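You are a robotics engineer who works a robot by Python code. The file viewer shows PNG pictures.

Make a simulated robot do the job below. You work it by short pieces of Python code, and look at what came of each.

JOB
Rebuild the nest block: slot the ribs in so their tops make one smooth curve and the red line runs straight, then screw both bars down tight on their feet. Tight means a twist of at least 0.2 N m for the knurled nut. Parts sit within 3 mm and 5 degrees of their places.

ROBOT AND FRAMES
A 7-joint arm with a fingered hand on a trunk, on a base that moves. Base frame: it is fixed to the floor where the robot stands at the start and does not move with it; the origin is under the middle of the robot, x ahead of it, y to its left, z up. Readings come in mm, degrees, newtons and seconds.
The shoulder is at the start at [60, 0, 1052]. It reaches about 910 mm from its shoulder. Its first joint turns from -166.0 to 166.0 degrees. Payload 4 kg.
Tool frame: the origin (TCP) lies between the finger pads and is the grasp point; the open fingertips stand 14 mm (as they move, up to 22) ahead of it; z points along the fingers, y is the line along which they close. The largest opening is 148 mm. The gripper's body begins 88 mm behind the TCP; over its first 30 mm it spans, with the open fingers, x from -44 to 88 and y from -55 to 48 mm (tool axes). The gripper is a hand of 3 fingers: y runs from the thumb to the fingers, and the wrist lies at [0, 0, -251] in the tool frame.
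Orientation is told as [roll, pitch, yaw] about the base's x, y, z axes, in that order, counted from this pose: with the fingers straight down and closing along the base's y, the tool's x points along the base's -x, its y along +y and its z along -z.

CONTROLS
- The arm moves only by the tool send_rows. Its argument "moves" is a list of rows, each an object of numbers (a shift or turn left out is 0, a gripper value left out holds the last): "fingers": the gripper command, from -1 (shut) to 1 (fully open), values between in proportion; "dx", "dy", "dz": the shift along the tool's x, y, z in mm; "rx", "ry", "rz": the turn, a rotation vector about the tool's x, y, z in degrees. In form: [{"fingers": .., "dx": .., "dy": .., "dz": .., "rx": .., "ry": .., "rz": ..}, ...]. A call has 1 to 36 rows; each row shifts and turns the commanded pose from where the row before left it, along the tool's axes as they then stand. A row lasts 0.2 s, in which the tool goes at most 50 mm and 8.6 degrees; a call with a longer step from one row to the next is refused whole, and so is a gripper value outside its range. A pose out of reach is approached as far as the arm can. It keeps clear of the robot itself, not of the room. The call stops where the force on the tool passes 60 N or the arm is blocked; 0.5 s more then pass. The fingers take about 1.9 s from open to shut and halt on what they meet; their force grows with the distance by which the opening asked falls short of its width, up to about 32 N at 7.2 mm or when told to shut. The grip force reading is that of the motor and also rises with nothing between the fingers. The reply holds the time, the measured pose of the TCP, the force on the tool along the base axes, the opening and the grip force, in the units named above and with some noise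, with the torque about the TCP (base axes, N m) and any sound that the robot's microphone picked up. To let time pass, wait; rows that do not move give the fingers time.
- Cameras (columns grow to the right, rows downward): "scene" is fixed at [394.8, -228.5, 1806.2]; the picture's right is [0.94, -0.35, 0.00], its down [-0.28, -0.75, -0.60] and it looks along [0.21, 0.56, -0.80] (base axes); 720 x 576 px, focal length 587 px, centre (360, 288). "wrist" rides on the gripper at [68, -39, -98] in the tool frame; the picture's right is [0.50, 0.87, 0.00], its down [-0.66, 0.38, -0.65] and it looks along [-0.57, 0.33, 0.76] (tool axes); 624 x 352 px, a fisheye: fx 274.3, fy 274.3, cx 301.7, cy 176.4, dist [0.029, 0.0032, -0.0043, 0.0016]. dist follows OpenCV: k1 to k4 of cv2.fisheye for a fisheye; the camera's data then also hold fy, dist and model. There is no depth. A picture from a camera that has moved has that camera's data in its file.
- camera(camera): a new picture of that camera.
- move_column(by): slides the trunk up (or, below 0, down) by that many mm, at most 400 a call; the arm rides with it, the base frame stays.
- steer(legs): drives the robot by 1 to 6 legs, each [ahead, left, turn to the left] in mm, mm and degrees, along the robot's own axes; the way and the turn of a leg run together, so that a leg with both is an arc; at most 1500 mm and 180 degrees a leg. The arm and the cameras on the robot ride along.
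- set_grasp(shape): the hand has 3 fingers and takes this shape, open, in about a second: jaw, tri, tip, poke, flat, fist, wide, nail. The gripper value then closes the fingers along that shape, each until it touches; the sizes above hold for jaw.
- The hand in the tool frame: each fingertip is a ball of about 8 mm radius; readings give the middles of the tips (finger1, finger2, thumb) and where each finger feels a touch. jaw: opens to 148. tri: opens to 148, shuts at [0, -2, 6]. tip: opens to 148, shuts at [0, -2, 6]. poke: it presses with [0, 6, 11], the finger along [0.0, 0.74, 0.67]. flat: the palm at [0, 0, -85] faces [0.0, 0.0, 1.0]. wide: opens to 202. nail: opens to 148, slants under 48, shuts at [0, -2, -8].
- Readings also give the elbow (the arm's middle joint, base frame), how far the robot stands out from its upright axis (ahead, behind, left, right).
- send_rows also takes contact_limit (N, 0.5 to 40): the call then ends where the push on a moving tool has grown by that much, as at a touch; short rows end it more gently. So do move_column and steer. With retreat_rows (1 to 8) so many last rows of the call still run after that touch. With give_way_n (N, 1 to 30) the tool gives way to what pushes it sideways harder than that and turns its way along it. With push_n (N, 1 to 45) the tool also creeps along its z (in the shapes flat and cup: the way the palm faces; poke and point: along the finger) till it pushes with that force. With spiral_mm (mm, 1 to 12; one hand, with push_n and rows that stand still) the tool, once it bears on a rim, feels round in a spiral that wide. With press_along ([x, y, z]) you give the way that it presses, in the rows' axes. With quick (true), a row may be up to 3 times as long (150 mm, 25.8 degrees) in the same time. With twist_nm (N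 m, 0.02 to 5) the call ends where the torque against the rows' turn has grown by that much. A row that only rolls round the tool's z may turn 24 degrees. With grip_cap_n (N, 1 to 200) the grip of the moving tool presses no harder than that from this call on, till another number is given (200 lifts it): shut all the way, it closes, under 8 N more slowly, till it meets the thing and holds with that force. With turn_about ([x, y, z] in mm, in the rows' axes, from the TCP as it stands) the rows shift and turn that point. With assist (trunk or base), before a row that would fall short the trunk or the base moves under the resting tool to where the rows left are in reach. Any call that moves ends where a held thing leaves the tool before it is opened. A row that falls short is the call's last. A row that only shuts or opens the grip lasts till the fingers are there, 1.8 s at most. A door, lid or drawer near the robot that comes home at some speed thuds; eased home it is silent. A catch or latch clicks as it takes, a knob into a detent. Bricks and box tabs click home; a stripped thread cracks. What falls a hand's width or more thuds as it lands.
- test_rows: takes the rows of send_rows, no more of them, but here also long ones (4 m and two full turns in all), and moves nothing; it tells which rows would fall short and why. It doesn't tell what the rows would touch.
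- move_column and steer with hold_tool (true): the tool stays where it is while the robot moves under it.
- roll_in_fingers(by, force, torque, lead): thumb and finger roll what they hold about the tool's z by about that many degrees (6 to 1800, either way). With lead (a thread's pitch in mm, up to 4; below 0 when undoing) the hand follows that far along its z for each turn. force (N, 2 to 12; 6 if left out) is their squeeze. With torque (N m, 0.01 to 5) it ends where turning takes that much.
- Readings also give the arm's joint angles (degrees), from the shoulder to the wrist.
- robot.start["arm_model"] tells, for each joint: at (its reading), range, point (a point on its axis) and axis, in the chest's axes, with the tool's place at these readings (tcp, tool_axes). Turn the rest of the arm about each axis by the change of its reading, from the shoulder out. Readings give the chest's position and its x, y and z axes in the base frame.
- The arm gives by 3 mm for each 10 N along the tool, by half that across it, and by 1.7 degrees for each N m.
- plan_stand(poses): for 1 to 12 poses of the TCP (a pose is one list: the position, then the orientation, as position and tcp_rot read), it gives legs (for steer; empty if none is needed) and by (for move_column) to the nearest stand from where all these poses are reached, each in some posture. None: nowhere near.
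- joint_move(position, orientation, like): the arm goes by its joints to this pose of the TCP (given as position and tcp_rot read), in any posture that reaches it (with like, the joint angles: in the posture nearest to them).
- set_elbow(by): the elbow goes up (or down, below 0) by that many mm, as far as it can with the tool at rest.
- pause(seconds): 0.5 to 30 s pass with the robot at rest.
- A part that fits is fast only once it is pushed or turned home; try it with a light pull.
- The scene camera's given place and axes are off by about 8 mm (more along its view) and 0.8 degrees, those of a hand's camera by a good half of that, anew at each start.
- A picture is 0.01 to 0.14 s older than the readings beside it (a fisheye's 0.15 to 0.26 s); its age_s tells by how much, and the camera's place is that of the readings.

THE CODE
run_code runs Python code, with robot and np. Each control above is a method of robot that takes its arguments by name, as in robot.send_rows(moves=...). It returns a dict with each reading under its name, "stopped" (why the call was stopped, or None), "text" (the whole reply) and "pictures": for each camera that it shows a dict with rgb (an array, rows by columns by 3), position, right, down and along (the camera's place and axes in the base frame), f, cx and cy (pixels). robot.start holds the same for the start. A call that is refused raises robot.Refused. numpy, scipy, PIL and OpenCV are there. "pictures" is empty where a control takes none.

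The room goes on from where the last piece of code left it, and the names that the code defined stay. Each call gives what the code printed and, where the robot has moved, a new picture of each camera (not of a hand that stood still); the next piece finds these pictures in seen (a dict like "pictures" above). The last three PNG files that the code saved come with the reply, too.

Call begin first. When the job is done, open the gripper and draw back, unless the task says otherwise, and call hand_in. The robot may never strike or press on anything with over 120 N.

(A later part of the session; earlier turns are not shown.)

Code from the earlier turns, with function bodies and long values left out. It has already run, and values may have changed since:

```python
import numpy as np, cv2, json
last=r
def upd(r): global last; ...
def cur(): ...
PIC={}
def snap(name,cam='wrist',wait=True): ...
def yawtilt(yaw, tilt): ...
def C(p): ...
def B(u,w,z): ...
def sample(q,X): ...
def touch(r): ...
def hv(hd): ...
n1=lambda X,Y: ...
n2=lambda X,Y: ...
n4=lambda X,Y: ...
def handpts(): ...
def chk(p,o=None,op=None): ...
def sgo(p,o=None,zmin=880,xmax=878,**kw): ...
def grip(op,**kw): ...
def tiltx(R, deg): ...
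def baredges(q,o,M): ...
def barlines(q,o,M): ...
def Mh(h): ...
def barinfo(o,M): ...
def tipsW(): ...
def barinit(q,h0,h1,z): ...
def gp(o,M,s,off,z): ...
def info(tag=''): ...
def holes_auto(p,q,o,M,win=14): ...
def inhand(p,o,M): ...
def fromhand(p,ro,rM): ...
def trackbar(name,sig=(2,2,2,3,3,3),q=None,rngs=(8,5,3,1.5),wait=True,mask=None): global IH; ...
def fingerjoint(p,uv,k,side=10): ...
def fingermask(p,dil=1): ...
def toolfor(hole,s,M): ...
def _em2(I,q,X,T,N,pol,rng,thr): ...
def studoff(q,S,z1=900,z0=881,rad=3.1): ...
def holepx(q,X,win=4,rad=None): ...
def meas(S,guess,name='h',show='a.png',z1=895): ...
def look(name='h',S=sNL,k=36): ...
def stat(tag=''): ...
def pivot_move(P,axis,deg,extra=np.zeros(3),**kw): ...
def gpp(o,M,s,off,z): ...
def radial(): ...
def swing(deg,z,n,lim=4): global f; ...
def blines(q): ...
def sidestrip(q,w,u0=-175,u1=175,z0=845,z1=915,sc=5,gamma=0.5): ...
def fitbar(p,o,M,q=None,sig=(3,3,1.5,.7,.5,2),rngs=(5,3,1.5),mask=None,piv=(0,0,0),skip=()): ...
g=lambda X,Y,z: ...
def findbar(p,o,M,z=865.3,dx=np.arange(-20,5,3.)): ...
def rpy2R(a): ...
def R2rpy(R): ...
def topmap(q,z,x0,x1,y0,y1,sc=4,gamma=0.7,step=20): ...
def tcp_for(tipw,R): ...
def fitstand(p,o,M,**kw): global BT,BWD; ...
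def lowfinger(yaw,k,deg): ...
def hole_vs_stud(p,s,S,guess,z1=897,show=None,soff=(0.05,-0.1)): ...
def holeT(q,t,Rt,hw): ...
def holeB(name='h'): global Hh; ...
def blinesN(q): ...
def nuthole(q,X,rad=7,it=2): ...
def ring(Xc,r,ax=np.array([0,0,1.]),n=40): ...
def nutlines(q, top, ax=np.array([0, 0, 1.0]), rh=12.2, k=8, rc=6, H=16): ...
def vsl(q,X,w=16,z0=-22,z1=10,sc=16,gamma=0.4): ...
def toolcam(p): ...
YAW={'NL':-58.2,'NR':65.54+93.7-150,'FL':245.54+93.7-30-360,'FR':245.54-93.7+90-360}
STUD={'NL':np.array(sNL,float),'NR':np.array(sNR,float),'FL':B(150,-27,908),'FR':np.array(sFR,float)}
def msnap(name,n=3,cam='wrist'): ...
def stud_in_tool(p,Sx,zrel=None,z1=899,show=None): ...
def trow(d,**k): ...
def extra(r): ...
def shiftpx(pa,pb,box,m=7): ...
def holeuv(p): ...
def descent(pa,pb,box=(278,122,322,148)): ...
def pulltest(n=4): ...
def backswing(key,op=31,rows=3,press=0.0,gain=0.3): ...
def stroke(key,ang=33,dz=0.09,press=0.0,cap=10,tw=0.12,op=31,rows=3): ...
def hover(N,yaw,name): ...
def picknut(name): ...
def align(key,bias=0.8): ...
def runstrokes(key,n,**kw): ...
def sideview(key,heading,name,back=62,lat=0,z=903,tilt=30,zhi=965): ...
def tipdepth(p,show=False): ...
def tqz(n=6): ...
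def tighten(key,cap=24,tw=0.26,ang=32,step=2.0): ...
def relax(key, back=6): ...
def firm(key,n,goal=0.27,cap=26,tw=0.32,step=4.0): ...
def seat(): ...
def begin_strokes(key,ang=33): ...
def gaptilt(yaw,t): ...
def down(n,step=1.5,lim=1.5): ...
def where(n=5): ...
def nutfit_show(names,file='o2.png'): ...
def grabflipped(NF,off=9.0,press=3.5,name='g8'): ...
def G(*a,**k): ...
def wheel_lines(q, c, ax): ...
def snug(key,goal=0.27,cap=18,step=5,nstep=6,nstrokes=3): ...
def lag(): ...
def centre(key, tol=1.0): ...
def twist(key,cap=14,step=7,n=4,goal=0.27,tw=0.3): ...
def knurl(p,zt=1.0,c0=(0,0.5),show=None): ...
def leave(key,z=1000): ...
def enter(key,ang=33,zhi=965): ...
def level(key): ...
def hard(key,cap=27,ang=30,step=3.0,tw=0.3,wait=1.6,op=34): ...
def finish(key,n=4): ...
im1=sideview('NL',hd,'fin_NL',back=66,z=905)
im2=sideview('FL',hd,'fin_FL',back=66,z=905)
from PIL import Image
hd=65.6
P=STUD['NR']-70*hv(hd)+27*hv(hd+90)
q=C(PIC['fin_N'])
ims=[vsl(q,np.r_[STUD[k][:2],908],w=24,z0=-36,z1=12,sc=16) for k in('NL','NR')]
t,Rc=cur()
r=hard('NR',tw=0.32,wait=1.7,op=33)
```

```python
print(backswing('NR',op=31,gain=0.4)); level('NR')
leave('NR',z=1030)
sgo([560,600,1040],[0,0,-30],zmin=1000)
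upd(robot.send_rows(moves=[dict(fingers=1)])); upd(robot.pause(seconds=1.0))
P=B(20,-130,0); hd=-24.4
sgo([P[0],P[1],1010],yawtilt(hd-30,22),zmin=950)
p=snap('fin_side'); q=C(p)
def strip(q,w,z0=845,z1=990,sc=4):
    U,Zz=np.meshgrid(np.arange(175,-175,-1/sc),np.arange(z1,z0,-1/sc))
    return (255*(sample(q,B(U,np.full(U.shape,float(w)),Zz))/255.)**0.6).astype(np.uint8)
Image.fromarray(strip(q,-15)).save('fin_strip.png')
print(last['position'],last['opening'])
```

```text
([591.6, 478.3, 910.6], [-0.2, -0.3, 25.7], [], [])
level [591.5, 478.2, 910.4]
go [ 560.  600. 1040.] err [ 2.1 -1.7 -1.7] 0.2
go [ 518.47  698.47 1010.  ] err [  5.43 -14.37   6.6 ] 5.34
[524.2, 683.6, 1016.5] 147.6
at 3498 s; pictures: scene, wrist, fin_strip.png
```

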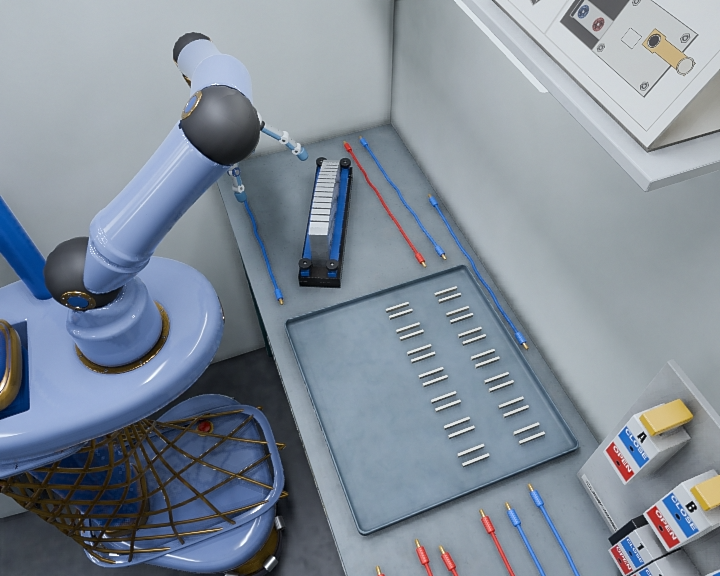

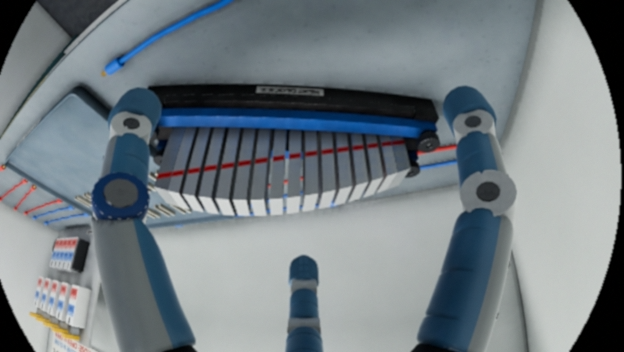

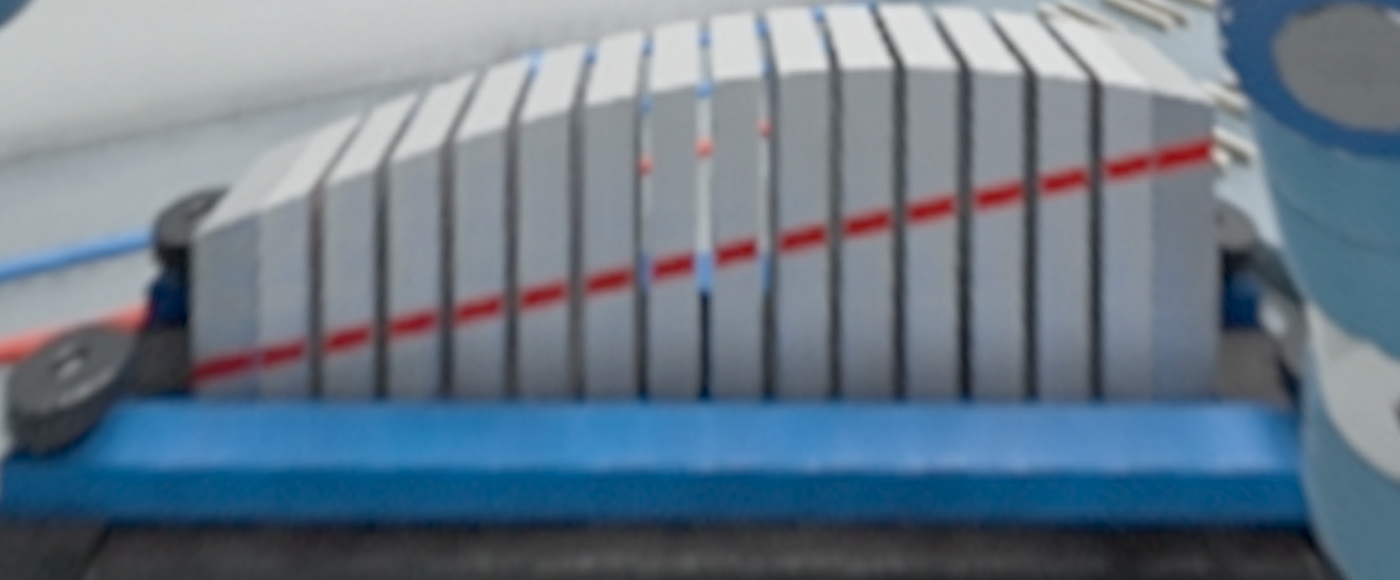

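```python
print(last['force'],touch(last))
sgo([540,600,1090],[0,0,-30],zmin=940)
sgo([500,400,1150],[0,0,0],zmin=1000)
r=upd(robot.pause(seconds=2)); print(r['position'],r['force'],r['opening'],touch(r))
ps=snap('s_end','scene')
for nm,box in dict(block=(296,276,344,292),leadL=(268,285,292,310),red=(410,250,432,272),blue=(432,240,452,264),tray=(345,505,385,540),leads_near=(470,480,550,540),switch=(600,400,700,500)).items():
    try: print(nm,shiftpx(PIC['s0'],ps,box))
    except Exception as e: print(nm,e)
s0=robot.start['pictures']['scene']['rgb']
Image.fromarray(np.hstack([s0,ps['rgb']])).save('cmp_end.png')
```

```text
[-0.4, 0.4, -0.5] ['mean force: [-0.03, -0.37, 0.48]']
go [ 540.  600. 1090.] err [-1.  -3.2 -2.5] 0.54
go [ 500.  400. 1150.] err [2.4 3.  2.6] 0.42
[502.2, 403.2, 1152.5] [-0.1, -0.5, -0.7] 147.6 ['mean force: [-0.03, 0.11, -0.03]']
block (array([-0.07, -0.02]), np.float32(0.98537904))
leadL (array([-0.01,  0.04]), np.float32(0.9841658))
red (array([ 0.  , -0.02]), np.float32(0.99695563))
blue (array([ 0., -0.]), np.float32(0.9979198))
tray (array([0.2 , 0.44]), np.float32(0.98678))
leads_near (array([0.1 , 0.18]), np.float32(0.99291396))
switch (array([0., 0.]), np.float32(0.99959576))
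at 3504 s; pictures: scene, wrist, cmp_end.png
```

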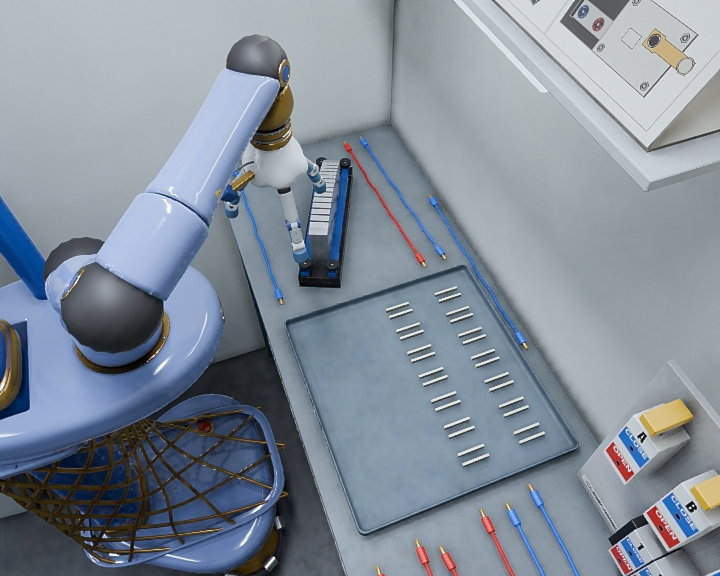

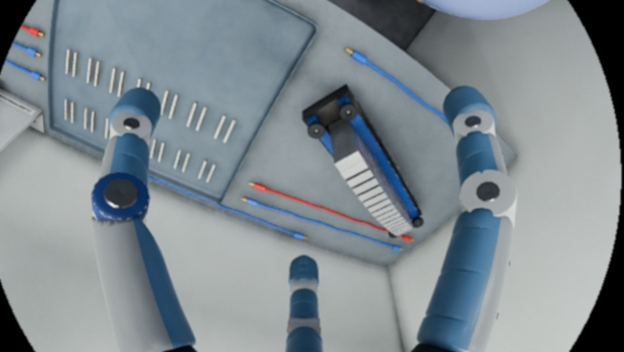

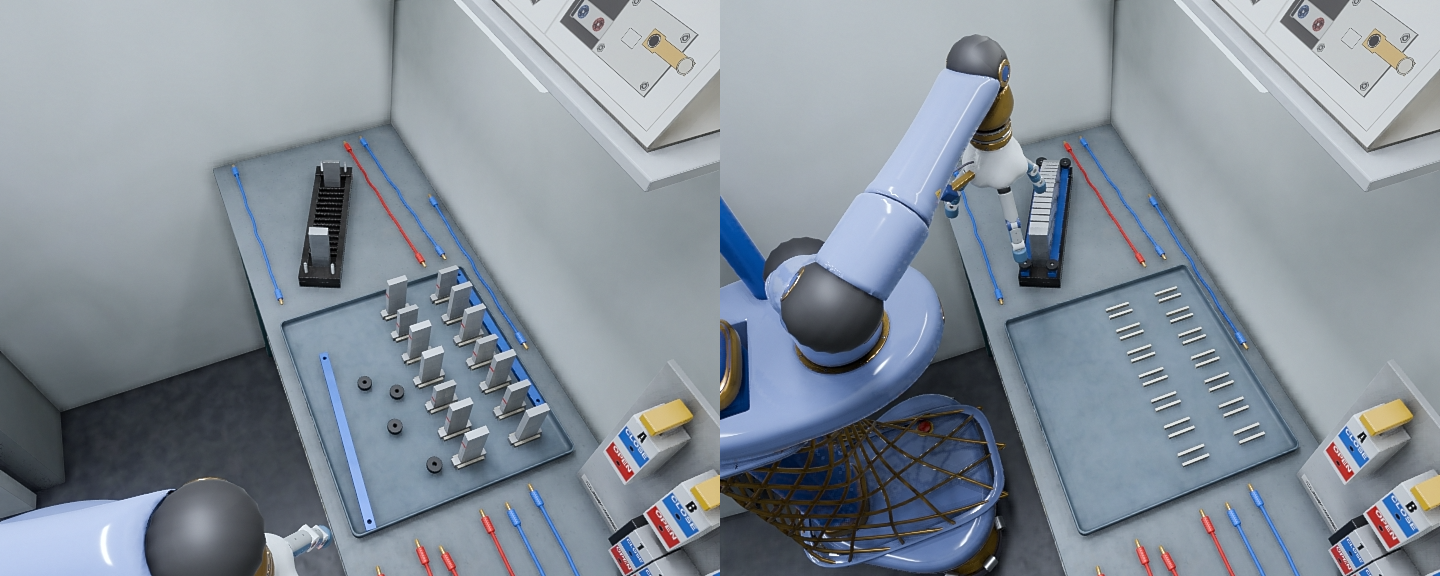

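Request:
hand_in()

```text
Handed in.
```

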